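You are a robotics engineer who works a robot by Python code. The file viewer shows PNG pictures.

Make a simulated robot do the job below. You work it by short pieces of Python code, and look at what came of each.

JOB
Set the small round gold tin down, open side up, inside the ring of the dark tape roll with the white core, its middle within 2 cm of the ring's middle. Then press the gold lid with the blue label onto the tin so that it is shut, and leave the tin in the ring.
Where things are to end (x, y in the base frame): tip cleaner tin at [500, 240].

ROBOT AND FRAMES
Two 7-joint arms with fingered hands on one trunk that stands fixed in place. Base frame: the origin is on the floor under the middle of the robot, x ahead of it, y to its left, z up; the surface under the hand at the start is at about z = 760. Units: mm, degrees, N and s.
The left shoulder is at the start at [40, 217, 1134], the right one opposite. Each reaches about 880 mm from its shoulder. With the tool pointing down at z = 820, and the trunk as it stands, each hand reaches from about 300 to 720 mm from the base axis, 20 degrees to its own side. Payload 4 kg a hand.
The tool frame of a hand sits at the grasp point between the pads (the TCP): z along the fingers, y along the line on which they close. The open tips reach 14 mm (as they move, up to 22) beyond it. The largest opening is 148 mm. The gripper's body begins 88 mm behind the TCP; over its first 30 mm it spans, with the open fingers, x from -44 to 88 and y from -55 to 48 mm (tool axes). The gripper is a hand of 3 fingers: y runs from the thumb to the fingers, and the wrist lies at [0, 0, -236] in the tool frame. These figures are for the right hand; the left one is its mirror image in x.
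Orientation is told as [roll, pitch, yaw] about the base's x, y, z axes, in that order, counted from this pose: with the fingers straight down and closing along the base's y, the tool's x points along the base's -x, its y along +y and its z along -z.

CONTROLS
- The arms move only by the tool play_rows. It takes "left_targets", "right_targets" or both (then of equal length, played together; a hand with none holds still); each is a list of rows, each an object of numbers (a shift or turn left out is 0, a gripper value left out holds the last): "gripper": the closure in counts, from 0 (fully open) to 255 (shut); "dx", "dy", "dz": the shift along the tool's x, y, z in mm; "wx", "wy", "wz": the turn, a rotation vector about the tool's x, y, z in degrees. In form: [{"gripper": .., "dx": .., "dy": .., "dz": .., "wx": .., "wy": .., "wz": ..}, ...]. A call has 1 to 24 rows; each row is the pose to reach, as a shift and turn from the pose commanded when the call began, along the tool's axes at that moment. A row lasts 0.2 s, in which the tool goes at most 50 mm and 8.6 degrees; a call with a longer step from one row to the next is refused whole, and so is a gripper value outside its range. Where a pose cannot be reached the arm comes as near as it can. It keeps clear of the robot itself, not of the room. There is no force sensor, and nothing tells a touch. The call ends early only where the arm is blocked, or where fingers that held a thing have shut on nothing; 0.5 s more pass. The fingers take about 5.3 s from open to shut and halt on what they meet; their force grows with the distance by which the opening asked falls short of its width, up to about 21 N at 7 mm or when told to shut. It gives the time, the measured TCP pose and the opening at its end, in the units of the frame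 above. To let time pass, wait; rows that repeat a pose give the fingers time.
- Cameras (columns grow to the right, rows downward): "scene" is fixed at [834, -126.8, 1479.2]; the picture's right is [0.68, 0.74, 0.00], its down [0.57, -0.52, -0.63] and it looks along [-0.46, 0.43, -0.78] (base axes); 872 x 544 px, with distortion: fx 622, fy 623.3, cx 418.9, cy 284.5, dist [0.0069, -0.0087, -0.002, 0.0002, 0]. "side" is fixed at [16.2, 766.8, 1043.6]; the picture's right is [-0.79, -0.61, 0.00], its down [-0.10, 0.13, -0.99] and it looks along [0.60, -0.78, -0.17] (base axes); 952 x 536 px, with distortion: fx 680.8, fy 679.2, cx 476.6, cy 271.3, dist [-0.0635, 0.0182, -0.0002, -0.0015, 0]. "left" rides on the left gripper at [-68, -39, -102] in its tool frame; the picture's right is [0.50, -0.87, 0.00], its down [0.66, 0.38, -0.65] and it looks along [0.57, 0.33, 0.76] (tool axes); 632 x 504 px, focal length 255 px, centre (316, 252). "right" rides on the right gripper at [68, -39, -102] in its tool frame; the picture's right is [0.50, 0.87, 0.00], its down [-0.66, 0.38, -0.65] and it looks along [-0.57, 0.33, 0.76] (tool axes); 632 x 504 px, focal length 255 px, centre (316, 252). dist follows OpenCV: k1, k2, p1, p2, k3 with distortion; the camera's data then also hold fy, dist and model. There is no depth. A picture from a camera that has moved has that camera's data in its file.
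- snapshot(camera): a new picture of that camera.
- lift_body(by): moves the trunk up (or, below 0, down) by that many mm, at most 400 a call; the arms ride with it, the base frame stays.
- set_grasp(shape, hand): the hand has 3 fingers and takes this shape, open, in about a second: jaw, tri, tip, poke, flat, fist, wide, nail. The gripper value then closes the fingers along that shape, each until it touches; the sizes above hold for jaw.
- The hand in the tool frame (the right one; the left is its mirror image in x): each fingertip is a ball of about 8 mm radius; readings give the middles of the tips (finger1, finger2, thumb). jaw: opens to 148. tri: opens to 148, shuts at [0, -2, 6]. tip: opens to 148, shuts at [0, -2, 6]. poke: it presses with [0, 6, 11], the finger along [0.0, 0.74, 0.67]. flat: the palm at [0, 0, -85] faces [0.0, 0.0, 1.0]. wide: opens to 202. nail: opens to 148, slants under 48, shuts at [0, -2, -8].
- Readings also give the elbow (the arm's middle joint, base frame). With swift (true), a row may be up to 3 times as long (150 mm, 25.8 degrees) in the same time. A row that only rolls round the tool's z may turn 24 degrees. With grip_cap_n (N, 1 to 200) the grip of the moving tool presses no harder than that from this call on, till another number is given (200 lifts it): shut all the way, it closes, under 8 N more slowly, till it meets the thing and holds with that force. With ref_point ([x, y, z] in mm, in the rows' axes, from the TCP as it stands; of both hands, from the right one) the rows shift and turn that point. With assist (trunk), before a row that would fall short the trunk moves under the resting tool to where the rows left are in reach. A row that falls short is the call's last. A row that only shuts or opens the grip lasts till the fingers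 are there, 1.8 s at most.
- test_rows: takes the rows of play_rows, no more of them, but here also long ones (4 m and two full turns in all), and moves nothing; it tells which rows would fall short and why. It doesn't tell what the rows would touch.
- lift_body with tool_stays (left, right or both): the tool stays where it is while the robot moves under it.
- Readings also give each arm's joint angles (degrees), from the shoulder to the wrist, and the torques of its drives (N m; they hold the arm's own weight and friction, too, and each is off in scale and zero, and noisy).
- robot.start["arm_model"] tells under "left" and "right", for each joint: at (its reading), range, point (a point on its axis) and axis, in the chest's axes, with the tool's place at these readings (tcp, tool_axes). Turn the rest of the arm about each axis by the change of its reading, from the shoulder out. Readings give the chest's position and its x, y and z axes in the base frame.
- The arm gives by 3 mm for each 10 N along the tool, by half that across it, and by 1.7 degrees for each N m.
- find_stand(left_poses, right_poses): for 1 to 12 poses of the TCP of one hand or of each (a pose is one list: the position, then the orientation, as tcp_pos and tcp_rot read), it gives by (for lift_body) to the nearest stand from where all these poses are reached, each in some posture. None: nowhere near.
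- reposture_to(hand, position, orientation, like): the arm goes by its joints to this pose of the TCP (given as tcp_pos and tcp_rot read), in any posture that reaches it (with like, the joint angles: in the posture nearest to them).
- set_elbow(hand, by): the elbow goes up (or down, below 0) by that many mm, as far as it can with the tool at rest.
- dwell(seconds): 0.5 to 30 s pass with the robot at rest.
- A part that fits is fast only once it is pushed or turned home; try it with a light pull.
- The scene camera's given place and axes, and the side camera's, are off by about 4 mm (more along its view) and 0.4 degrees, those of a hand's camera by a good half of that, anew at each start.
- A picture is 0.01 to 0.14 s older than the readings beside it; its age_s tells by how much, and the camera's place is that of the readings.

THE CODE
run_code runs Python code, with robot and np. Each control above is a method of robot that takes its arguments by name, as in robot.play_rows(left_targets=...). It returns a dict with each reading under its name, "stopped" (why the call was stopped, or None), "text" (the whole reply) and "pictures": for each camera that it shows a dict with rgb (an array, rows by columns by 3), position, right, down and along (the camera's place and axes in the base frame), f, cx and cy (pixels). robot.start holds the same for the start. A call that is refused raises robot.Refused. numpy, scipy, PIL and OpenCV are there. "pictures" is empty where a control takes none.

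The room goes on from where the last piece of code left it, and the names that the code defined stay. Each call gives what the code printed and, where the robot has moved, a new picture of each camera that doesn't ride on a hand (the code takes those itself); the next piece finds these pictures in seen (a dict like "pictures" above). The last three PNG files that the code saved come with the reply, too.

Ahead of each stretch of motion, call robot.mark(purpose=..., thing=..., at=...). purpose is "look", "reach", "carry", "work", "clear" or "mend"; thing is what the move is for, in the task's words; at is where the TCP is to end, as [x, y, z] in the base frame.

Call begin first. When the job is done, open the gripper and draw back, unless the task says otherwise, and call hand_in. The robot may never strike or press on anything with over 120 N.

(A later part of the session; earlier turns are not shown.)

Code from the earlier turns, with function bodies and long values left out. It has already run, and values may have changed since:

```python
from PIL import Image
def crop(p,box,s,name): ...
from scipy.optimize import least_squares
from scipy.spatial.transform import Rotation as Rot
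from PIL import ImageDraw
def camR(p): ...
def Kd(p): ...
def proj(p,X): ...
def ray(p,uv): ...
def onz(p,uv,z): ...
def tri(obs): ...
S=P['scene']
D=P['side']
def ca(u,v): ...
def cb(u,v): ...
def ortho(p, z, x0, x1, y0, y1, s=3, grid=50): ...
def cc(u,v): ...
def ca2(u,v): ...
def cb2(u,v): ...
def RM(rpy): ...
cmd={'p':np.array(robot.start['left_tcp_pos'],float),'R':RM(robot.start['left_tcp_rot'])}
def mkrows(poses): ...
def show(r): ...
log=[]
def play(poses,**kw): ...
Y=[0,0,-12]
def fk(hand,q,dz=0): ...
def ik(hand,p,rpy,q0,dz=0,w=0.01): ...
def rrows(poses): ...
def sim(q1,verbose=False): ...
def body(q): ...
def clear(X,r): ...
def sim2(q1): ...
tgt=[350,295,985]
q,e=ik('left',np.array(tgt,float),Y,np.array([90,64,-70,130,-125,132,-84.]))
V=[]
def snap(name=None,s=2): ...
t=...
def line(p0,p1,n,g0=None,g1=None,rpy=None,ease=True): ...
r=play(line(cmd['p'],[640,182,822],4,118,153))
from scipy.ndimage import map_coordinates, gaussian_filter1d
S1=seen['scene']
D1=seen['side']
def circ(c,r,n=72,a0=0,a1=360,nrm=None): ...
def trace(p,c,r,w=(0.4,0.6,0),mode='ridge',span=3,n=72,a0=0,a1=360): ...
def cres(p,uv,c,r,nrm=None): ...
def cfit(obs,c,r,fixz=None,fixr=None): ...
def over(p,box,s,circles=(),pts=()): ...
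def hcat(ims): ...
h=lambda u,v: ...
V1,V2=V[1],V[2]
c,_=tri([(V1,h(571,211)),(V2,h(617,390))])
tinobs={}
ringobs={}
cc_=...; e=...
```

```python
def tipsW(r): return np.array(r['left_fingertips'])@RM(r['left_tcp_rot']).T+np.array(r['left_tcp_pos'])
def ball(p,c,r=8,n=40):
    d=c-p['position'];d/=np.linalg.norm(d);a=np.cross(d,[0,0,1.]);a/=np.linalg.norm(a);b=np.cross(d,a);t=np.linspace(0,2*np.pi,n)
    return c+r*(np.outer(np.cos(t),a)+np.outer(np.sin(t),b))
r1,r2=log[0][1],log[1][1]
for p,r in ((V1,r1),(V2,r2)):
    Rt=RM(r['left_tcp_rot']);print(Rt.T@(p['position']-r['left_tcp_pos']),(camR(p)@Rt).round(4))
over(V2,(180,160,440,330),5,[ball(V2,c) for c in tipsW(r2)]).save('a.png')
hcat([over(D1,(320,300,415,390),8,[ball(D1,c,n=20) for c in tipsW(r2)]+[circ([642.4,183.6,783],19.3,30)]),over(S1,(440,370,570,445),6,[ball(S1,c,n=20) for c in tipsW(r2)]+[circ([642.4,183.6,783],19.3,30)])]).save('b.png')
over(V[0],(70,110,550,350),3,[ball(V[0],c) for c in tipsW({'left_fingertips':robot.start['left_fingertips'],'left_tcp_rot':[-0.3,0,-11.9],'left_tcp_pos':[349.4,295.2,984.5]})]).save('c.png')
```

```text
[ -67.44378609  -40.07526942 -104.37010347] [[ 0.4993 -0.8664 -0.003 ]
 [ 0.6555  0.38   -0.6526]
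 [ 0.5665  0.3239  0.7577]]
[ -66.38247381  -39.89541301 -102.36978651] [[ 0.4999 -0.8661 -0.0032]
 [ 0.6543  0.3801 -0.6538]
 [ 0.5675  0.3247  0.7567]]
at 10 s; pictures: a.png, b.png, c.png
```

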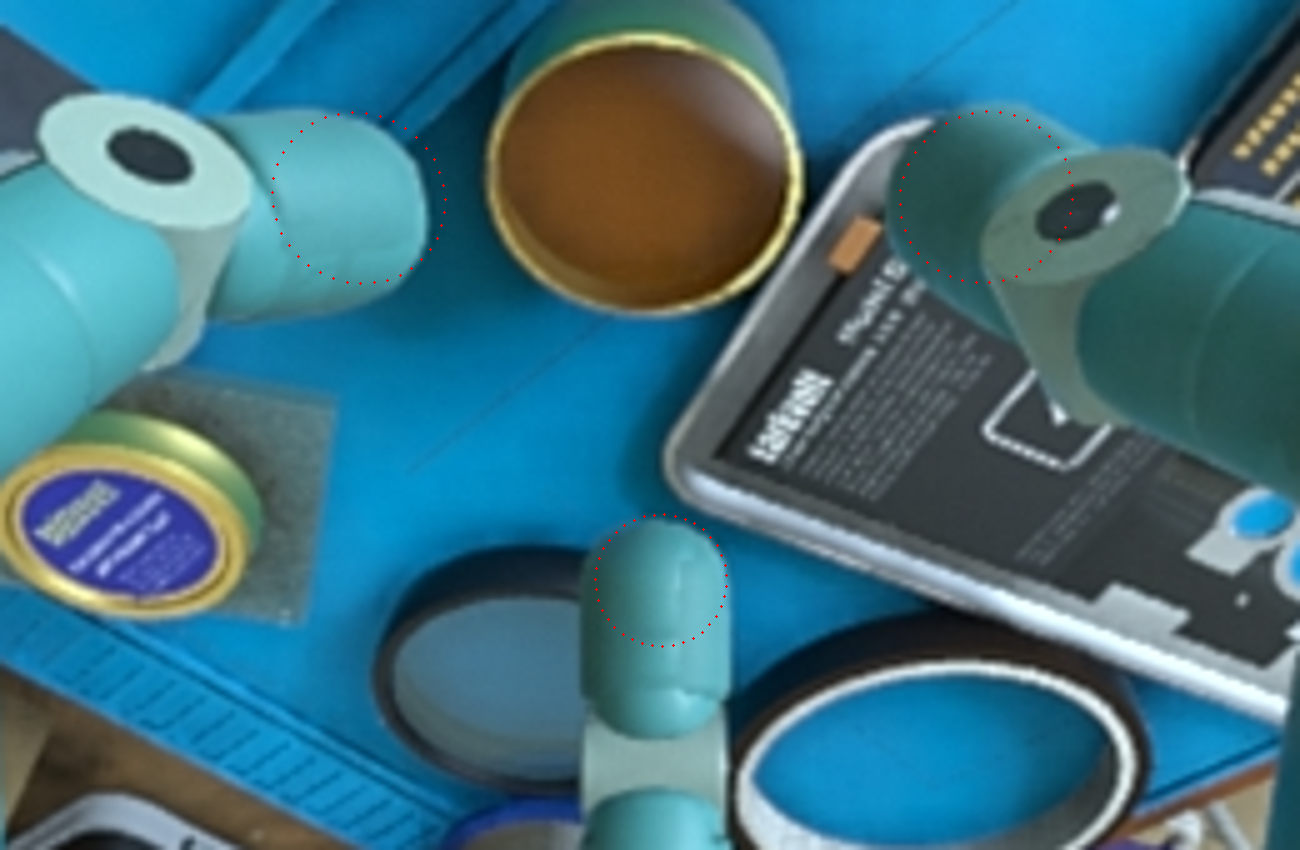

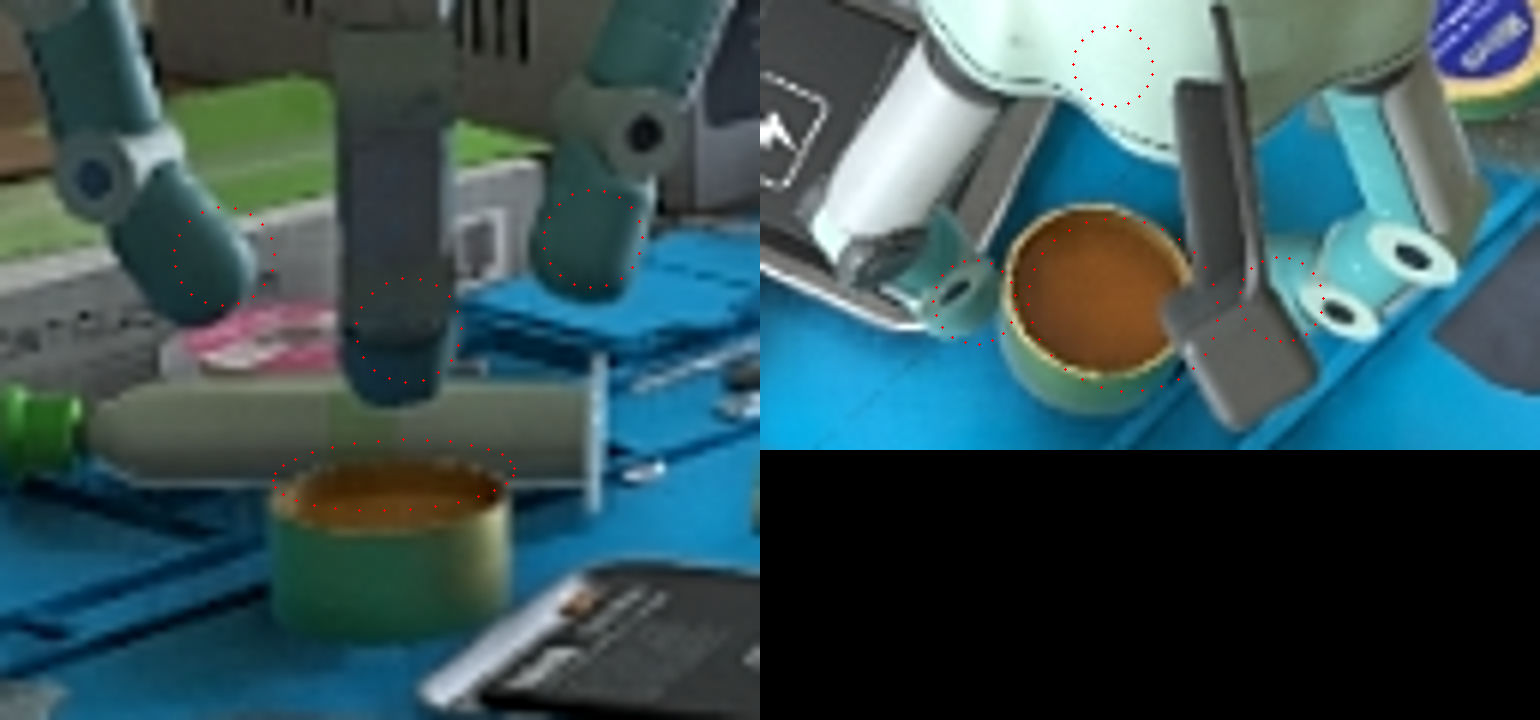

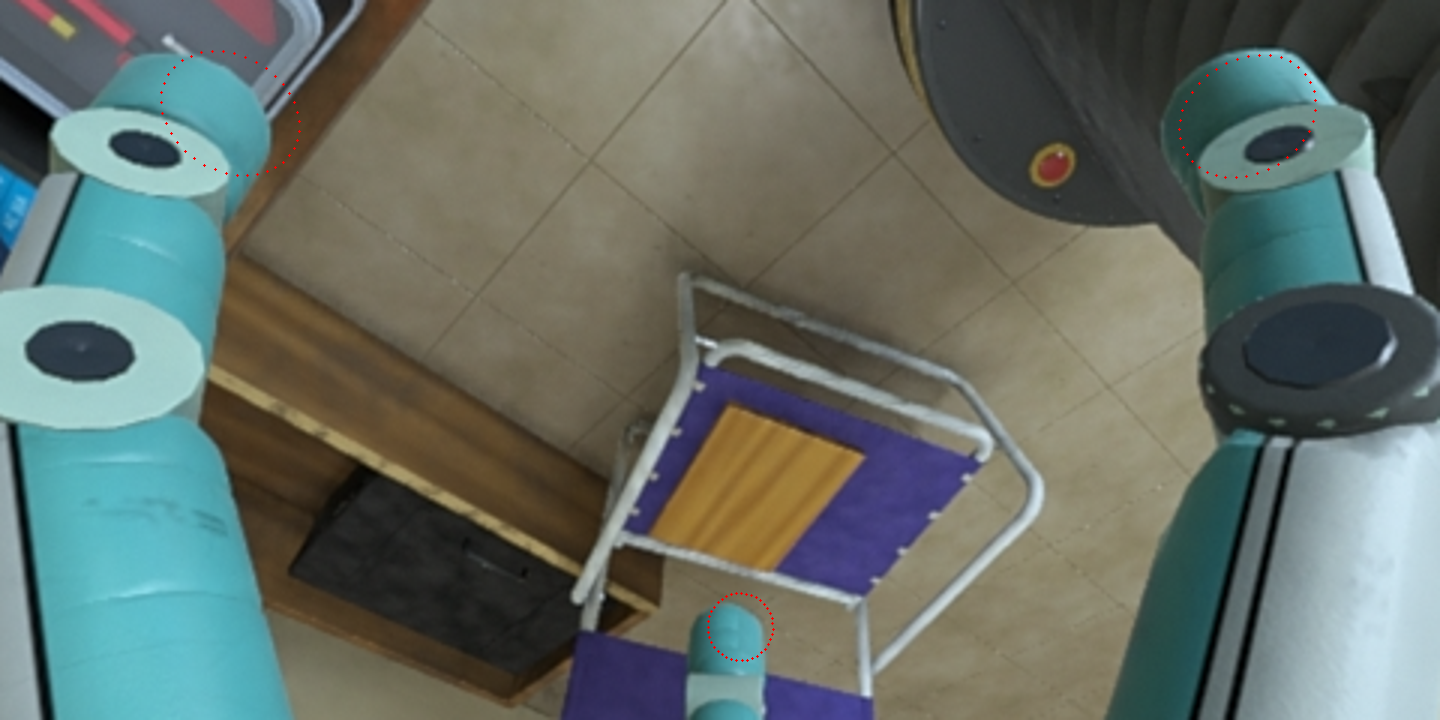

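```python
robot.mark(purpose='reach',thing='small round gold tin',at=[641.3,182.5,783.5])
g=[641.3,182.5,783.5]
r=play(line(cmd['p'],g,5,153,158)+[(g,Y,158),(g,Y,255)],grip_cap_n=8)
p=snap('a.png')
d=robot.snapshot(camera='side')['pictures']['side']
over(d,(320,320,415,400),10).save('b.png')
```

```text
cmd [641.3 182.5 783.5]
stopped None
time 13.6
left_tcp_pos [641.6, 181.7, 785.3]
left_tcp_rot [0.1, 0.0, -12.0]
left_finger_gap 33.1
left_fingertips [[-20.9, 12.2, 5.9], [22.3, 12.4, 5.9], [-0.4, -24.2, 6.4]]
left_joint angles [76.3, 18.4, -81.7, 50.8, -134.3, 101.9, -101.6]
left_joint torques [17.38, 1.28, 6.39, 1.27, 0.01, -0.18, 0.04]
left_elbow [387.4, 304.1, 1056.8]
chest position [6.7, -0.0, 1133.9]
at 14 s; pictures: scene, side, a.png, b.png
```

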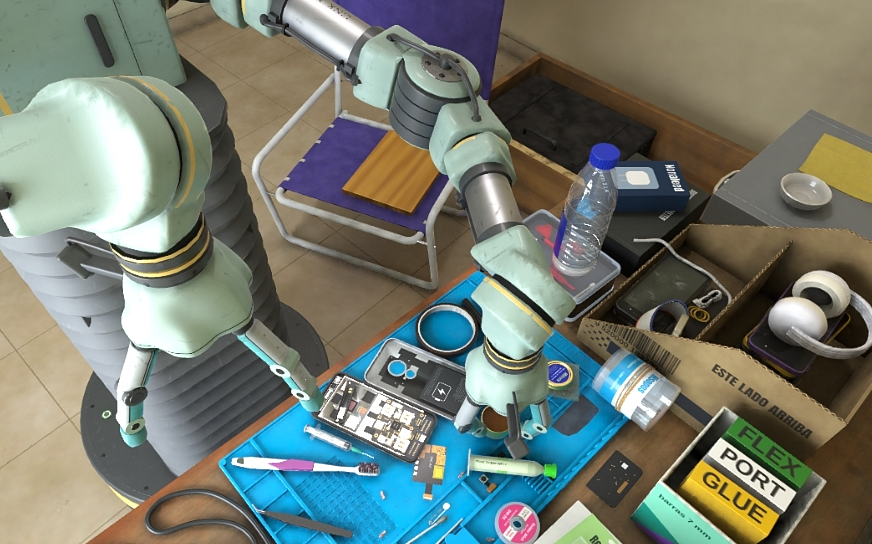

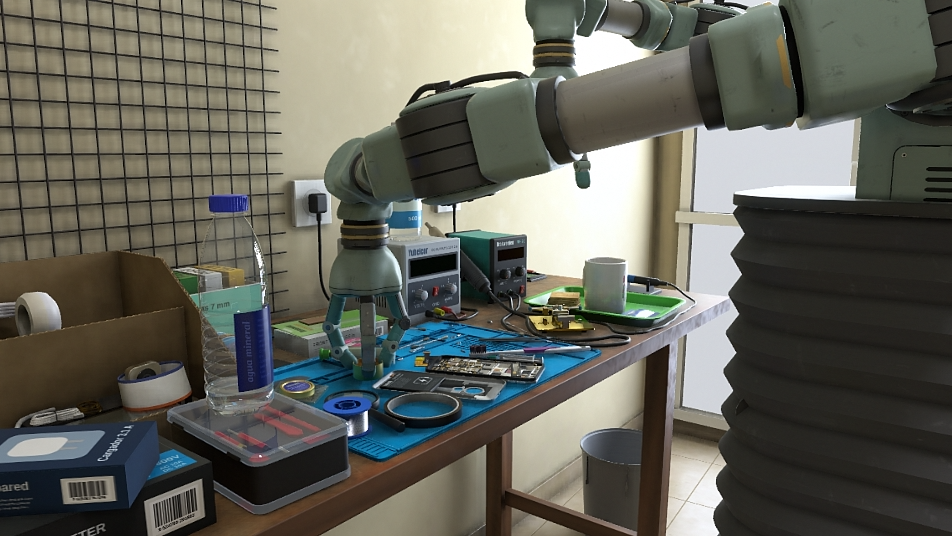

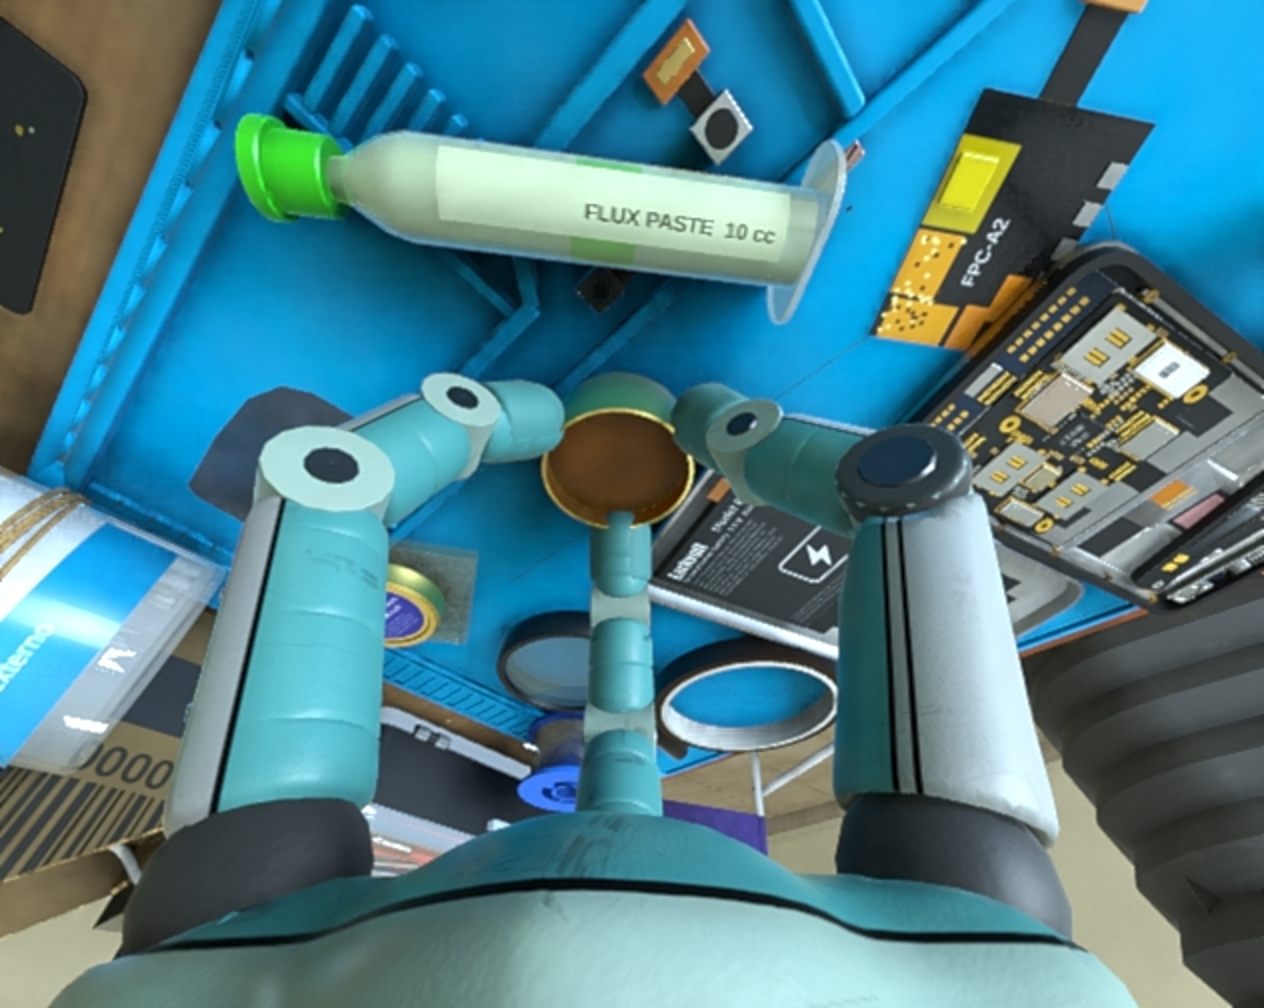

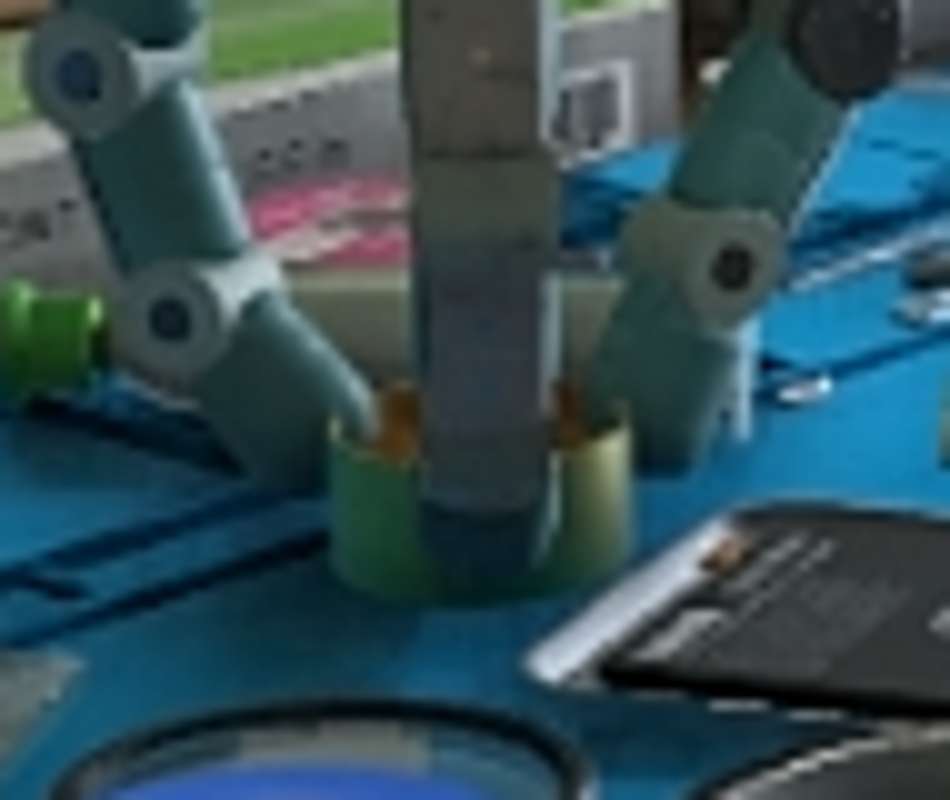

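```python
V3=V[3]
def robust_trace(p,c,r,z,its=3,**kw):
    for it in range(its):
        uv=trace(p,c,r,span=3 if it==0 else 2,**kw);c,r,e=cfit([(p,uv)],c,r,fixz=z)
    k=np.abs(cres(p,uv,c,r))<.5;uv=uv[k];c,r,e=cfit([(p,uv)],c,r,fixz=z)
    return uv,c,r,e
uv,c,r_,e=robust_trace(V3,onz(V3,h(618,471),783)[0],18.7,783,w=(.8,.3,-.6));tinobs['V3']=uv;print(c,r_,e)
for n,p in (('V1',V1),('V2',V2),('V3',V3)):
    print(n,[cfit([(p,tinobs[n])],c,18.7,fixr=rr)[0].round(1) for rr in (18.5,18.7,18.9)])
uv,c2,r2_,e=robust_trace(V3,onz(V3,h(749,709),774)[0],40,774,w=(1,0,0),mode='down');ringobs['V3']=uv;print(c2,r2_,e)
print(cfit([(V1,ringobs['V1']),(V2,ringobs['V2']),(V3,ringobs['V3'])],c2,40))
over(V3,(240,170,380,290),8,[circ(c-[0,0,18.5],19.3)],pts=[tinobs['V3']]).save('a.png')
over(V3,(320,310,430,390),8,pts=[ringobs['V3']]).save('b.png')
print(robot.snapshot(camera='left').keys())
Rt=RM(r['left_tcp_rot']);print(Rt.T@(V3['position']-r['left_tcp_pos']))
```

```text
[642.08337338 187.37390338 783.        ] 18.870098224465842 0.07991649907799475
V1 [array([642.7, 183.4, 786.4]), array([642.6, 183.8, 784.5]), array([642.4, 184.2, 782.5])]
V2 [array([642.5, 183.2, 784.8]), array([641.9, 183.8, 783.3]), array([641.3, 184.3, 781.8])]
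V3 [array([643.2, 186.3, 785.1]), array([642.6, 186.9, 783.9]), array([642. , 187.5, 782.8])]
[498.75955759 240.07210087 774.        ] 40.12176749438271 0.08573216453639187
(array([501.25344029, 236.8550625 , 775.38495   ]), np.float64(39.6487739017935), np.float64(0.3068736505021134))
dict_keys(['stopped', 'text', 'taken', 'pictures'])
[ -66.70758618  -37.57646434 -102.76573979]
at 14 s; pictures: a.png, b.png
```

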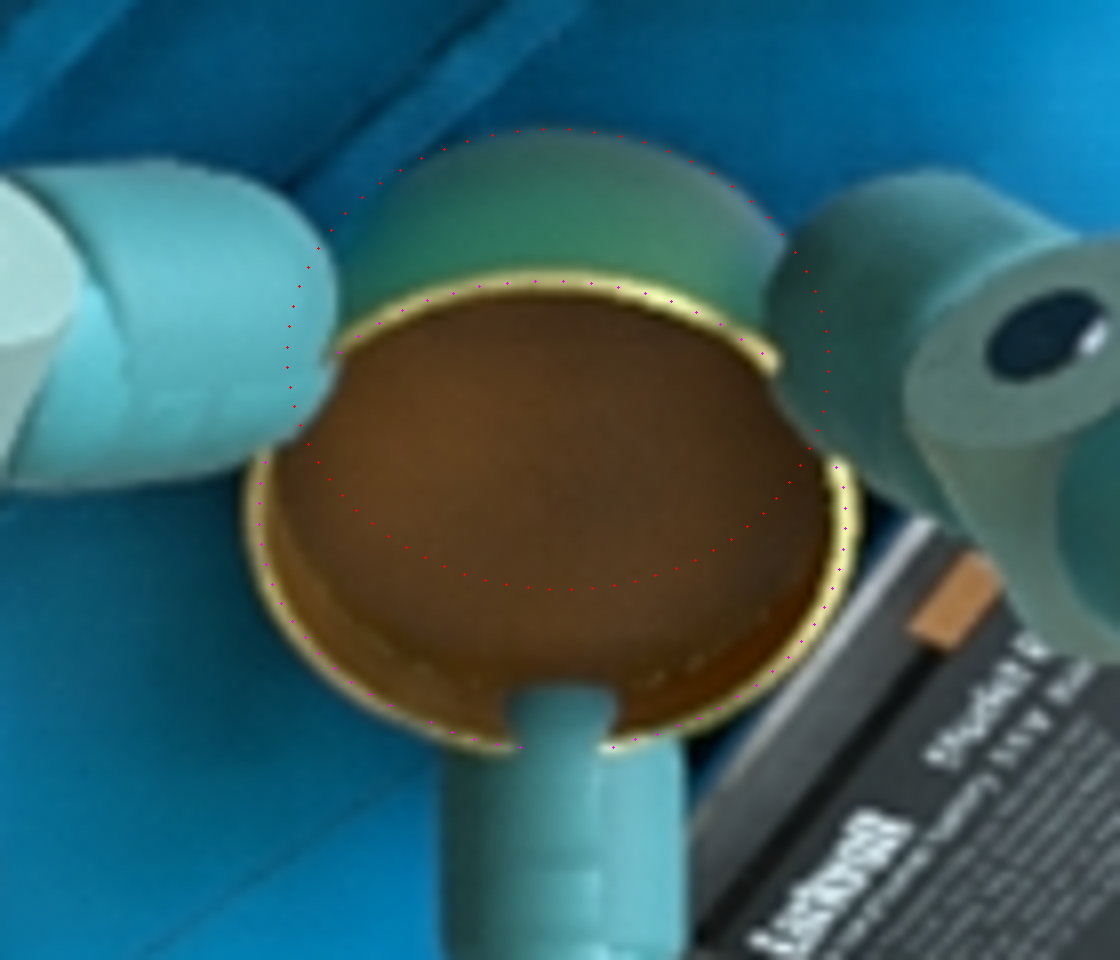

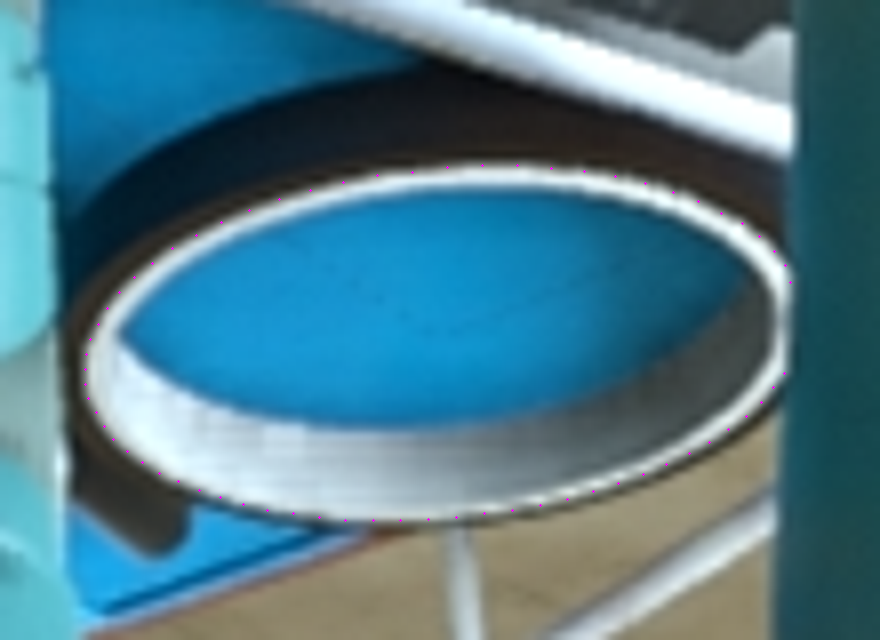

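```python
def arc(p0,p1,ztop,n,g=None):
    # cubic Bezier: up, across, down
    p0=np.array(p0,float);p1=np.array(p1,float);a=p0.copy();a[2]=ztop;b=p1.copy();b[2]=ztop;out=[]
    for i in range(1,n+1):
        s=i/n;s=.5*s+.5*(3*s*s-2*s**3)
        out.append(((1-s)**3*p0+3*s*(1-s)**2*a+3*s*s*(1-s)*b+s**3*p1,Y,g[i-1] if g is not None else None))
    return out
robot.mark(purpose='carry',thing='small round gold tin',at=[498.5,237,783.5])
A=arc(cmd['p'],[498.5,237,803],850,12);print(np.array([a[0] for a in A]).round(0))
r=play(A)
V4=snap('a.png')
d=robot.snapshot(camera='side')['pictures']['side']
over(d,(370,340,480,440),9).save('b.png')
uv,c2,r2_,e=robust_trace(V4,[499.5,238,774.5],40,774.5,w=(1,0,0),mode='down');ringobs['V4']=uv;print('ring',c2,r2_,e)
uv,c,r_,e=robust_trace(V4,onz(V4,h(618,471),802)[0],18.7,802,w=(.8,.3,-.6));tinobs['V4']=uv;print('tin',c,r_,e,cfit([(V4,uv)],c,18.7,fixr=18.75))
over(V4,(220,130,400,290),6,pts=[tinobs['V4'],ringobs['V4']]).save('c.png')
```

```text
[[640. 183. 793.]
 [636. 185. 805.]
 [626. 188. 816.]
 [611. 194. 826.]
 [592. 201. 832.]
 [570. 210. 836.]
 [548. 218. 836.]
 [529. 225. 832.]
 [514. 231. 826.]
 [504. 235. 818.]
 [500. 237. 810.]
 [498. 237. 803.]]
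cmd [498.5 237.  803. ]
stopped None
time 16.8
left_tcp_pos [498.6, 236.0, 804.2]
left_tcp_rot [0.1, 0.0, -12.0]
left_finger_gap 32.3
left_fingertips [[-20.9, 12.2, 5.9], [22.3, 12.4, 5.9], [0.3, -23.2, 6.8]]
left_joint angles [71.7, 43.9, -79.8, 100.5, -138.6, 108.9, -81.5]
left_joint torques [13.94, 2.51, 8.49, 1.2, 0.18, -0.09, -0.04]
left_elbow [311.4, 447.7, 1049.2]
chest position [4.3, 1.6, 1133.2]
ring [499.36570625 239.34259138 774.5       ] 39.54774585233808 0.09946139677860913
tin [497.91026169 241.60925036 802.        ] 18.698232304925043 0.14103587946259613 (array([497.75303602, 241.76459255, 801.70985516]), 18.75, np.float64(0.141034147233747))
at 17 s; pictures: scene, side, a.png, b.png, c.png
```

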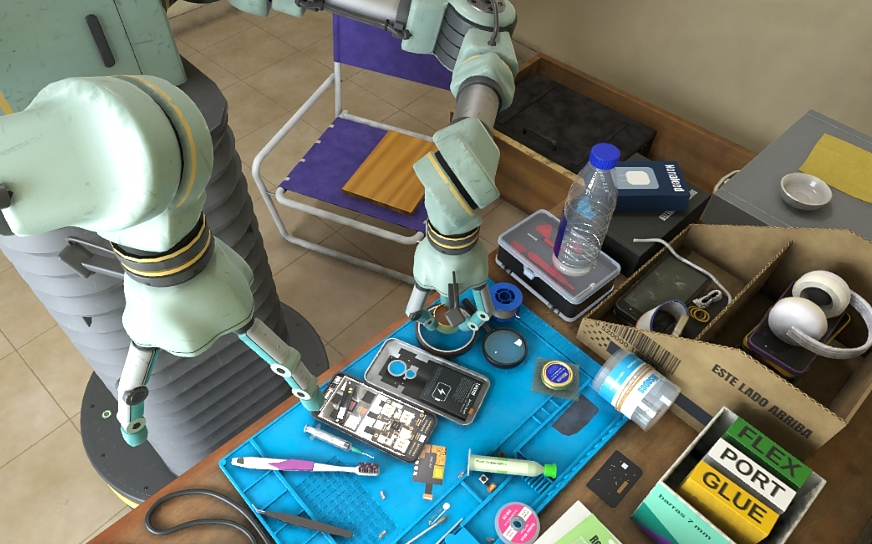

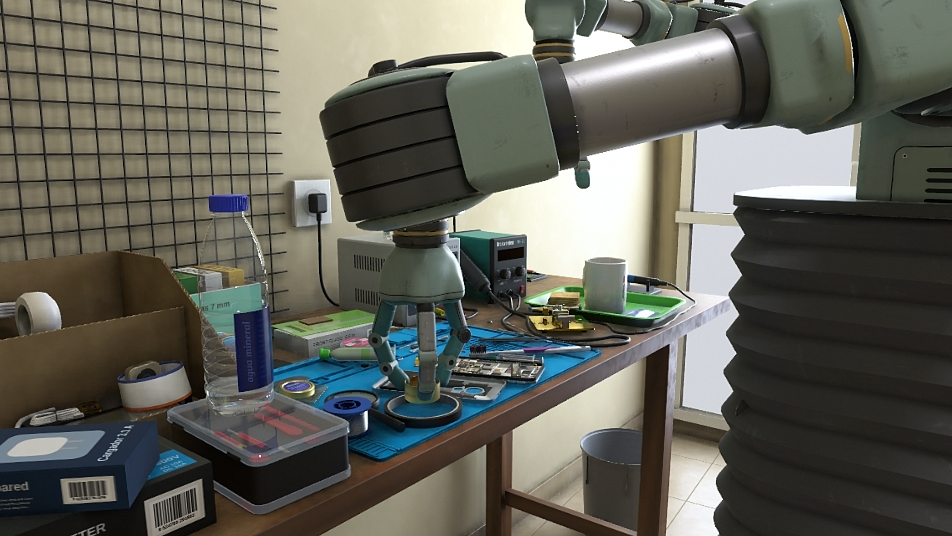

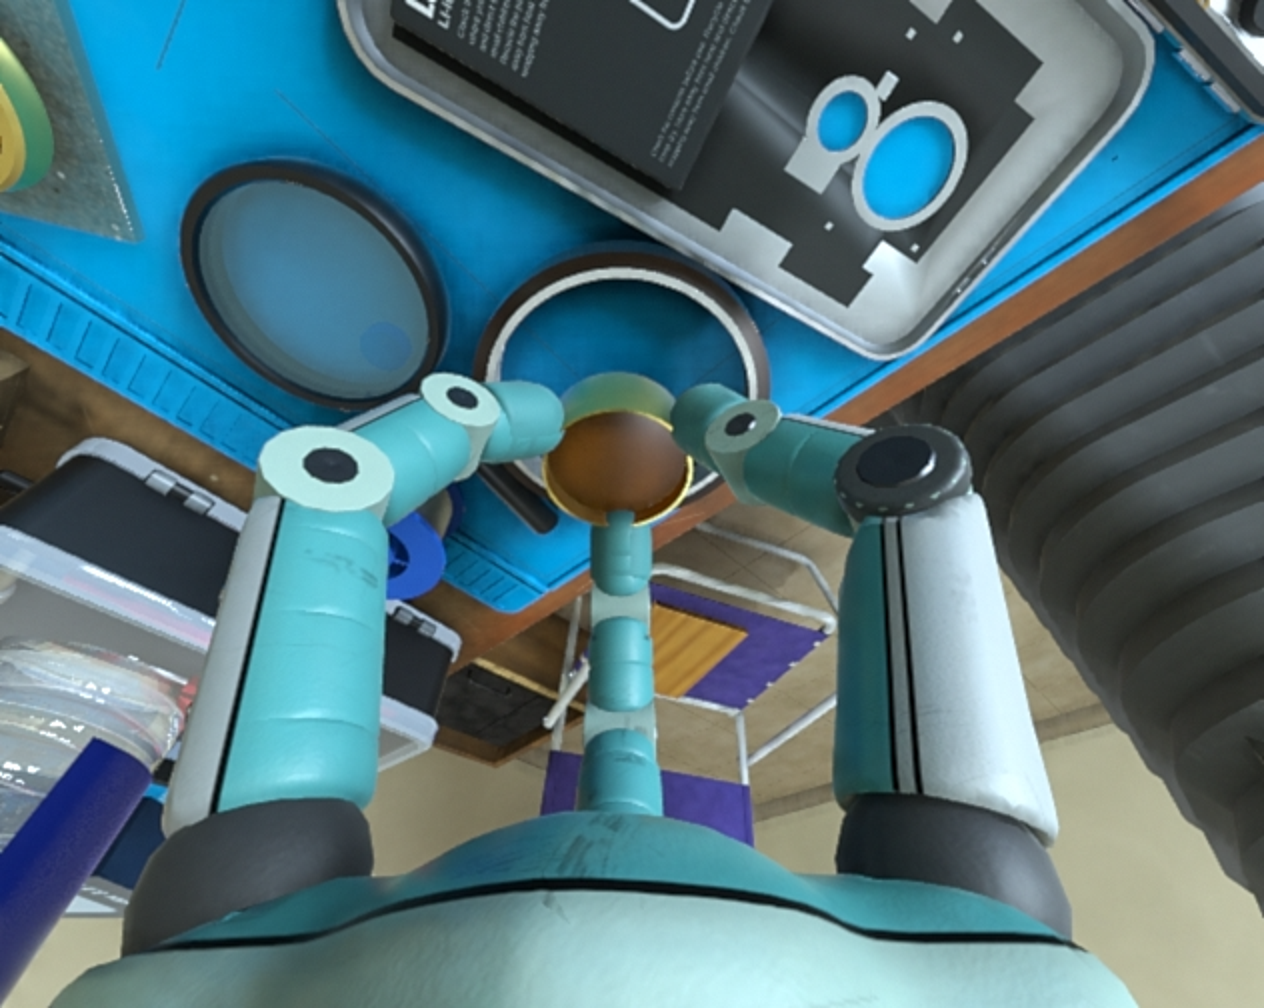

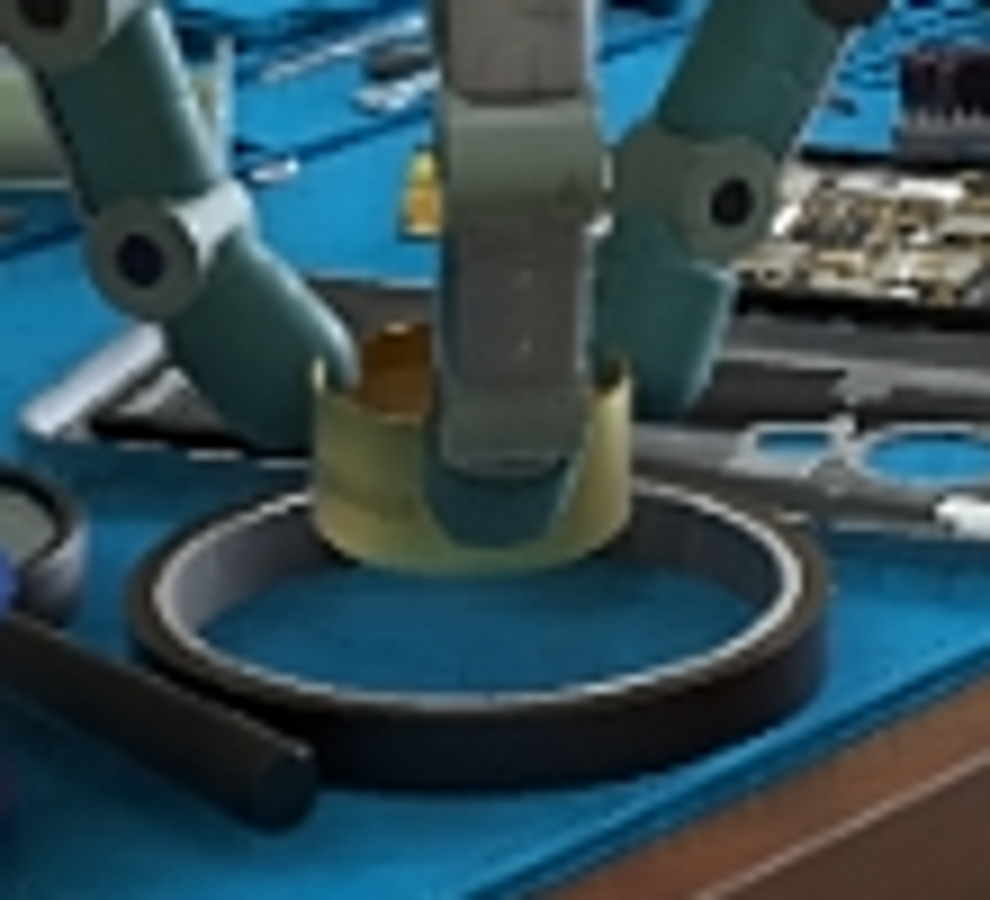

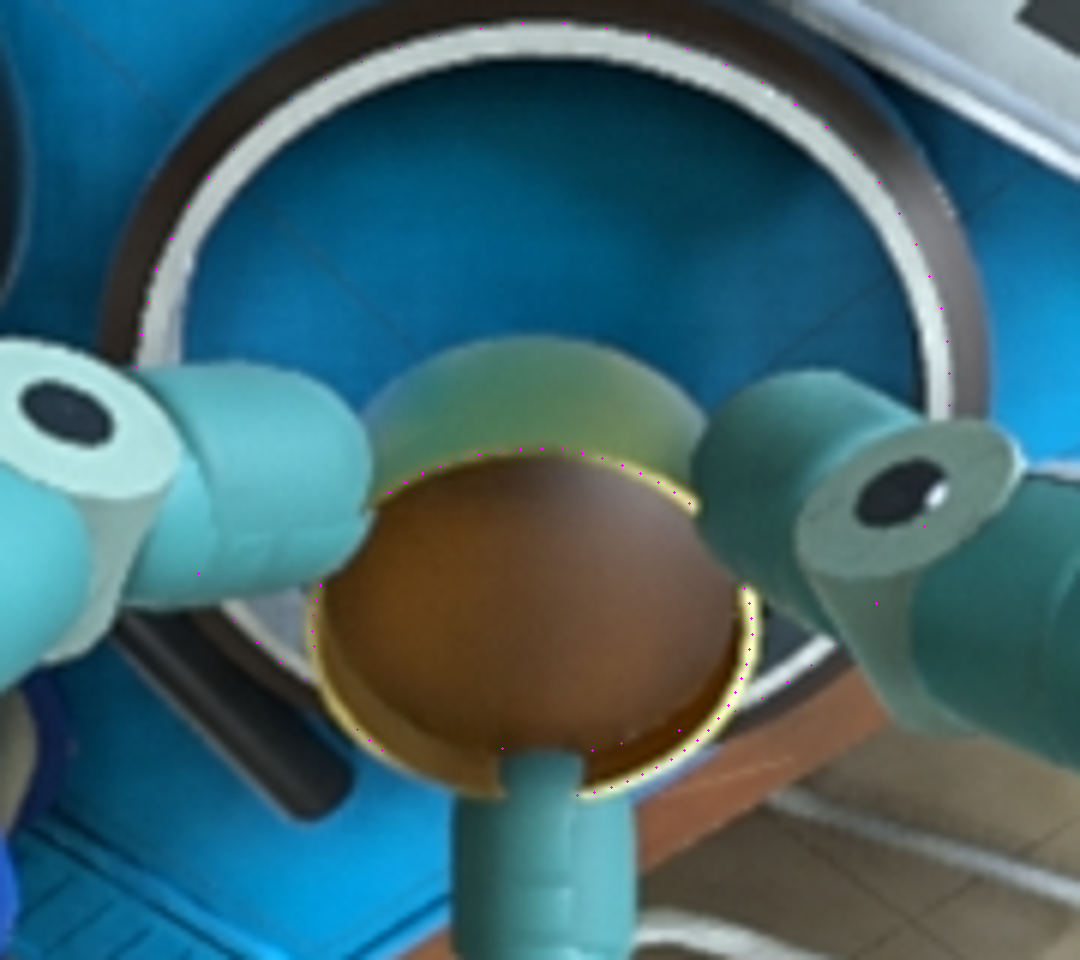

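```python
g=[499.2,236.3,783]
robot.mark(purpose='carry',thing='small round gold tin',at=g)
r=play(line(cmd['p'],g,4))
V5=snap()
d5=robot.snapshot(camera='side')['pictures']['side']
robot.mark(purpose='clear',thing='small round gold tin',at=[499.2,236.3,815])
r=play([(g,Y,176)]+line(g,[499.2,236.3,815],4))
V6=snap('a.png')
d6=robot.snapshot(camera='side')['pictures']['side']
hcat([over(d5,(370,340,480,440),6),over(d6,(370,340,480,440),6)]).save('b.png')
hcat([over(V5,(220,130,400,290),4),over(V6,(220,130,400,290),4)]).save('c.png')
```

```text
cmd [499.2 236.3 783. ]
stopped None
time 18.2
left_tcp_pos [500.0, 236.3, 783.9]
left_tcp_rot [0.0, 0.0, -12.0]
left_finger_gap 32.3
left_fingertips [[-20.8, 13.1, 5.7], [22.3, 12.4, 5.9], [0.3, -23.2, 6.8]]
left_joint angles [68.7, 43.0, -78.5, 98.7, -140.5, 107.8, -82.1]
left_joint torques [12.26, 2.12, 7.76, 1.18, 0.22, 0.17, -0.08]
left_elbow [308.6, 441.6, 1037.2]
chest position [4.0, 1.4, 1133.5]
cmd [499.2 236.3 815. ]
stopped None
time 20.5
left_tcp_pos [501.2, 236.5, 816.0]
left_tcp_rot [0.1, -0.1, -12.0]
left_finger_gap 45.8
left_fingertips [[-26.4, 16.3, 5.6], [27.5, 15.4, 6.2], [0.1, -30.4, 5.3]]
left_joint angles [72.4, 43.7, -78.7, 100.3, -138.9, 111.0, -82.7]
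left_joint torques [14.02, 2.18, 8.68, 1.31, 0.29, 0.08, -0.03]
left_elbow [310.3, 448.8, 1055.0]
chest position [4.2, 1.5, 1133.4]
at 20 s; pictures: scene, side, a.png, b.png, c.png
```

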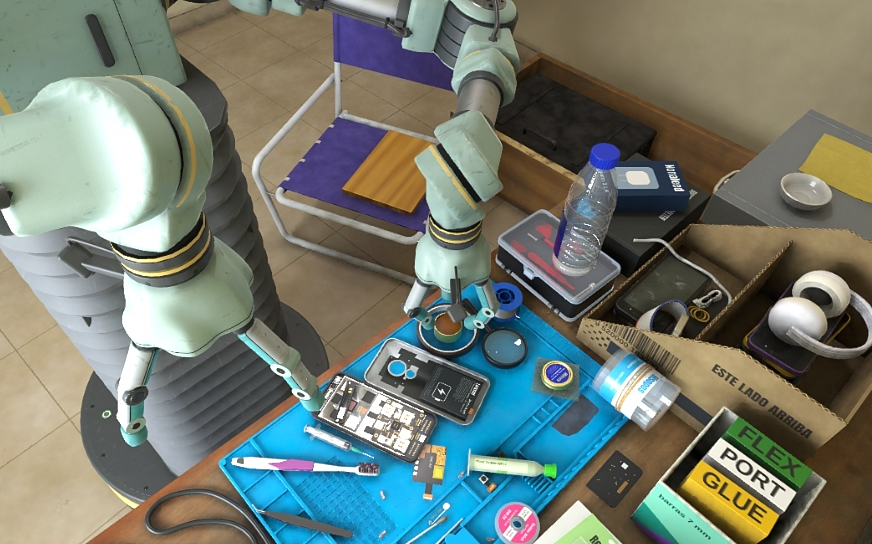

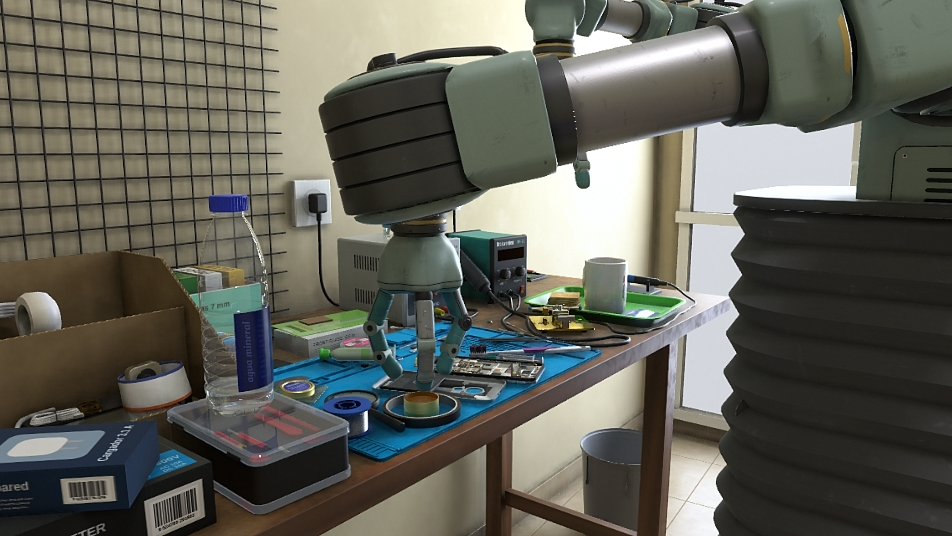

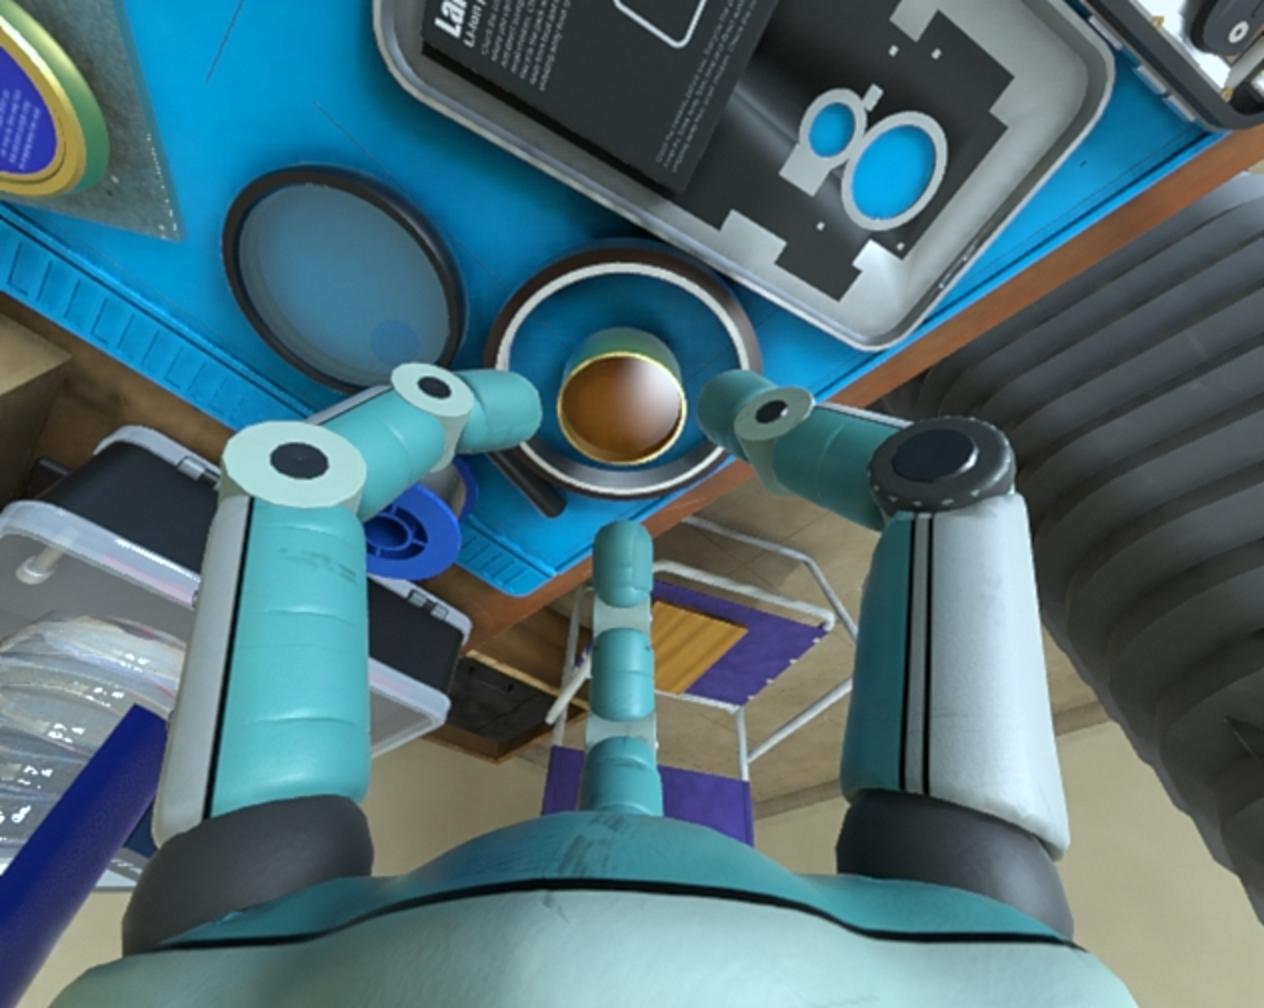

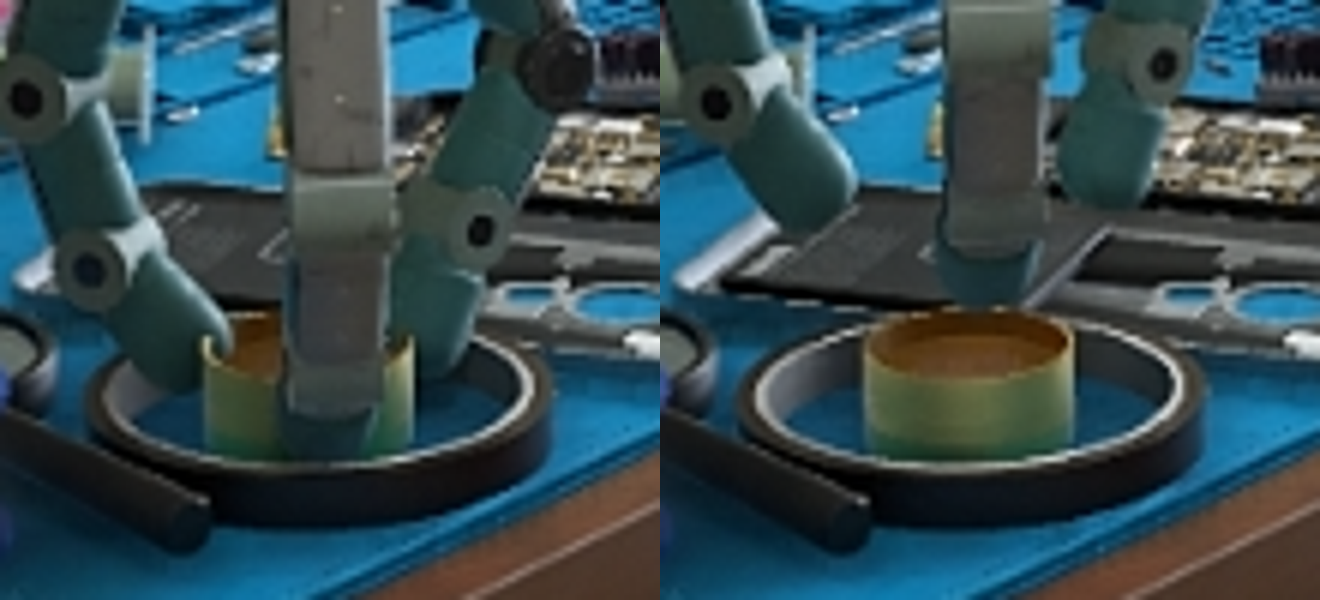

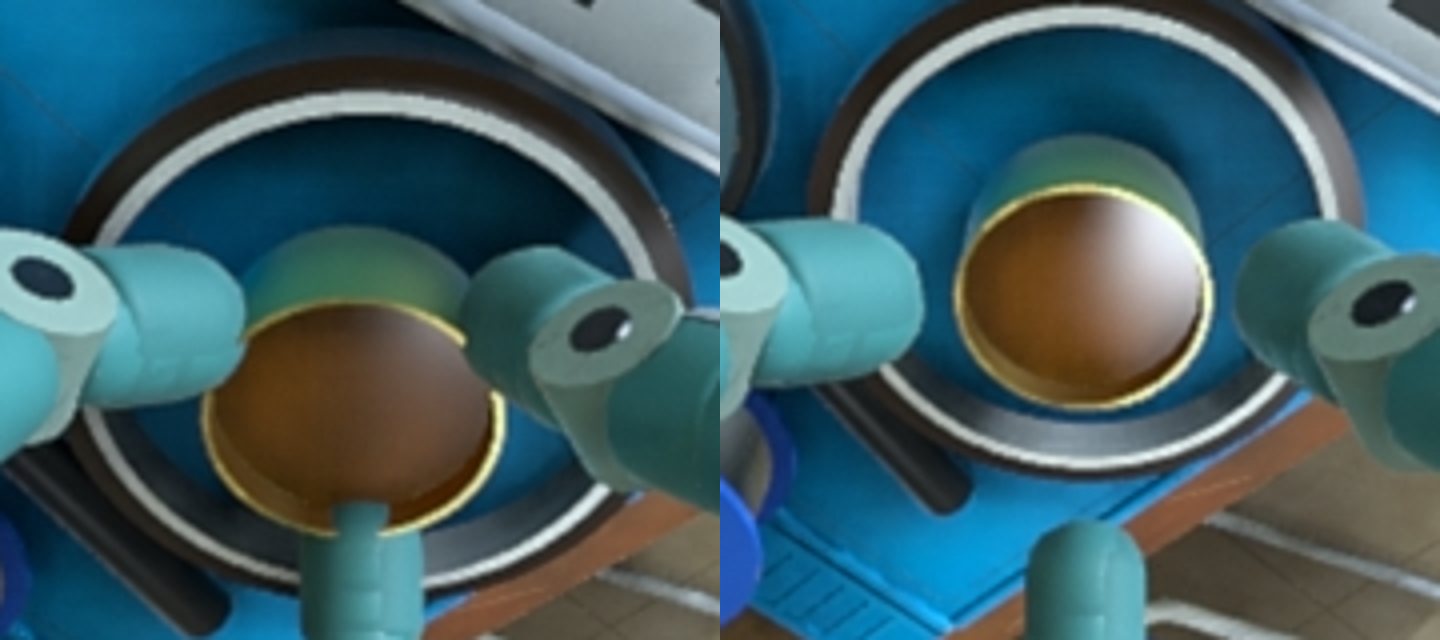

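```python
S2=seen['scene'];D2=seen['side']
uv,c,r_,e=robust_trace(V6,onz(V6,h(622,408),783.5)[0],18.7,783.5,w=(.6,.6,-.6));tinobs['V6']=uv;print('tin',c,r_,e)
uv,c2,r2_,e=robust_trace(V6,[499.5,238,774.5],40,774.5,w=(1,0,0),mode='down');ringobs['V6']=uv;print('ring',c2,r2_,e)
lab={}
for n,p,u in [('V2',V2,np.array([165+312/8,220+372/8])),('S',S,ca2(787,211)),('D',D,cb2(245,373))]:
    uv,c,r_,e=robust_trace(p,onz(p,u,778)[0],15.5,778,w=(.5,.8,-.5),mode='up');lab[n]=uv;print(n,c,r_,e)
    # tilt from ellipse shape
    s=least_squares(lambda x:cres(p,uv,[x[0],x[1],778],x[2],x[3:5]),np.r_[c[:2],r_,.1,.1],diff_step=1e-4);print('   ',s.x.round(2))
Ds=np.mean([robot.snapshot(camera='side')['pictures']['side']['rgb'].astype(float) for i in range(6)],0)
Dm=dict(D2);Dm['rgb']=np.clip(Ds*1.3,0,255).astype(np.uint8)
over(Dm,(272,370,336,410),18).save('a.png')
over(V6,(0,0,110,130),8).save('b.png')
hcat([over(V1,(135,135,240,230),6),over(V3,(185,260,250,335),8)]).save('c.png')
```

```text
tin [501.19698023 240.1147114  783.5       ] 18.677067129337246 0.0959679739660239
ring [501.32623477 239.67860355 774.5       ] 39.67422316359976 0.05811211143568676
V2 [650.24525136 291.32649409 778.        ] 14.669280637344889 0.2267947508647557
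    [ 6.5031e+02  2.9106e+02  1.4690e+01  5.0000e-01 -3.4300e+00]
S [645.45237898 289.76937972 778.        ] 14.78993885390276 0.19622418725183807
    [645.44 289.77  14.83   1.58  -3.81]
D [643.1400703  298.74004269 778.        ] 15.168288196658752 0.13040763258936106
    [ 6.4231e+02  2.9907e+02  1.4920e+01  2.3000e-01 -3.1000e+00]
at 20 s; pictures: a.png, b.png, c.png
```

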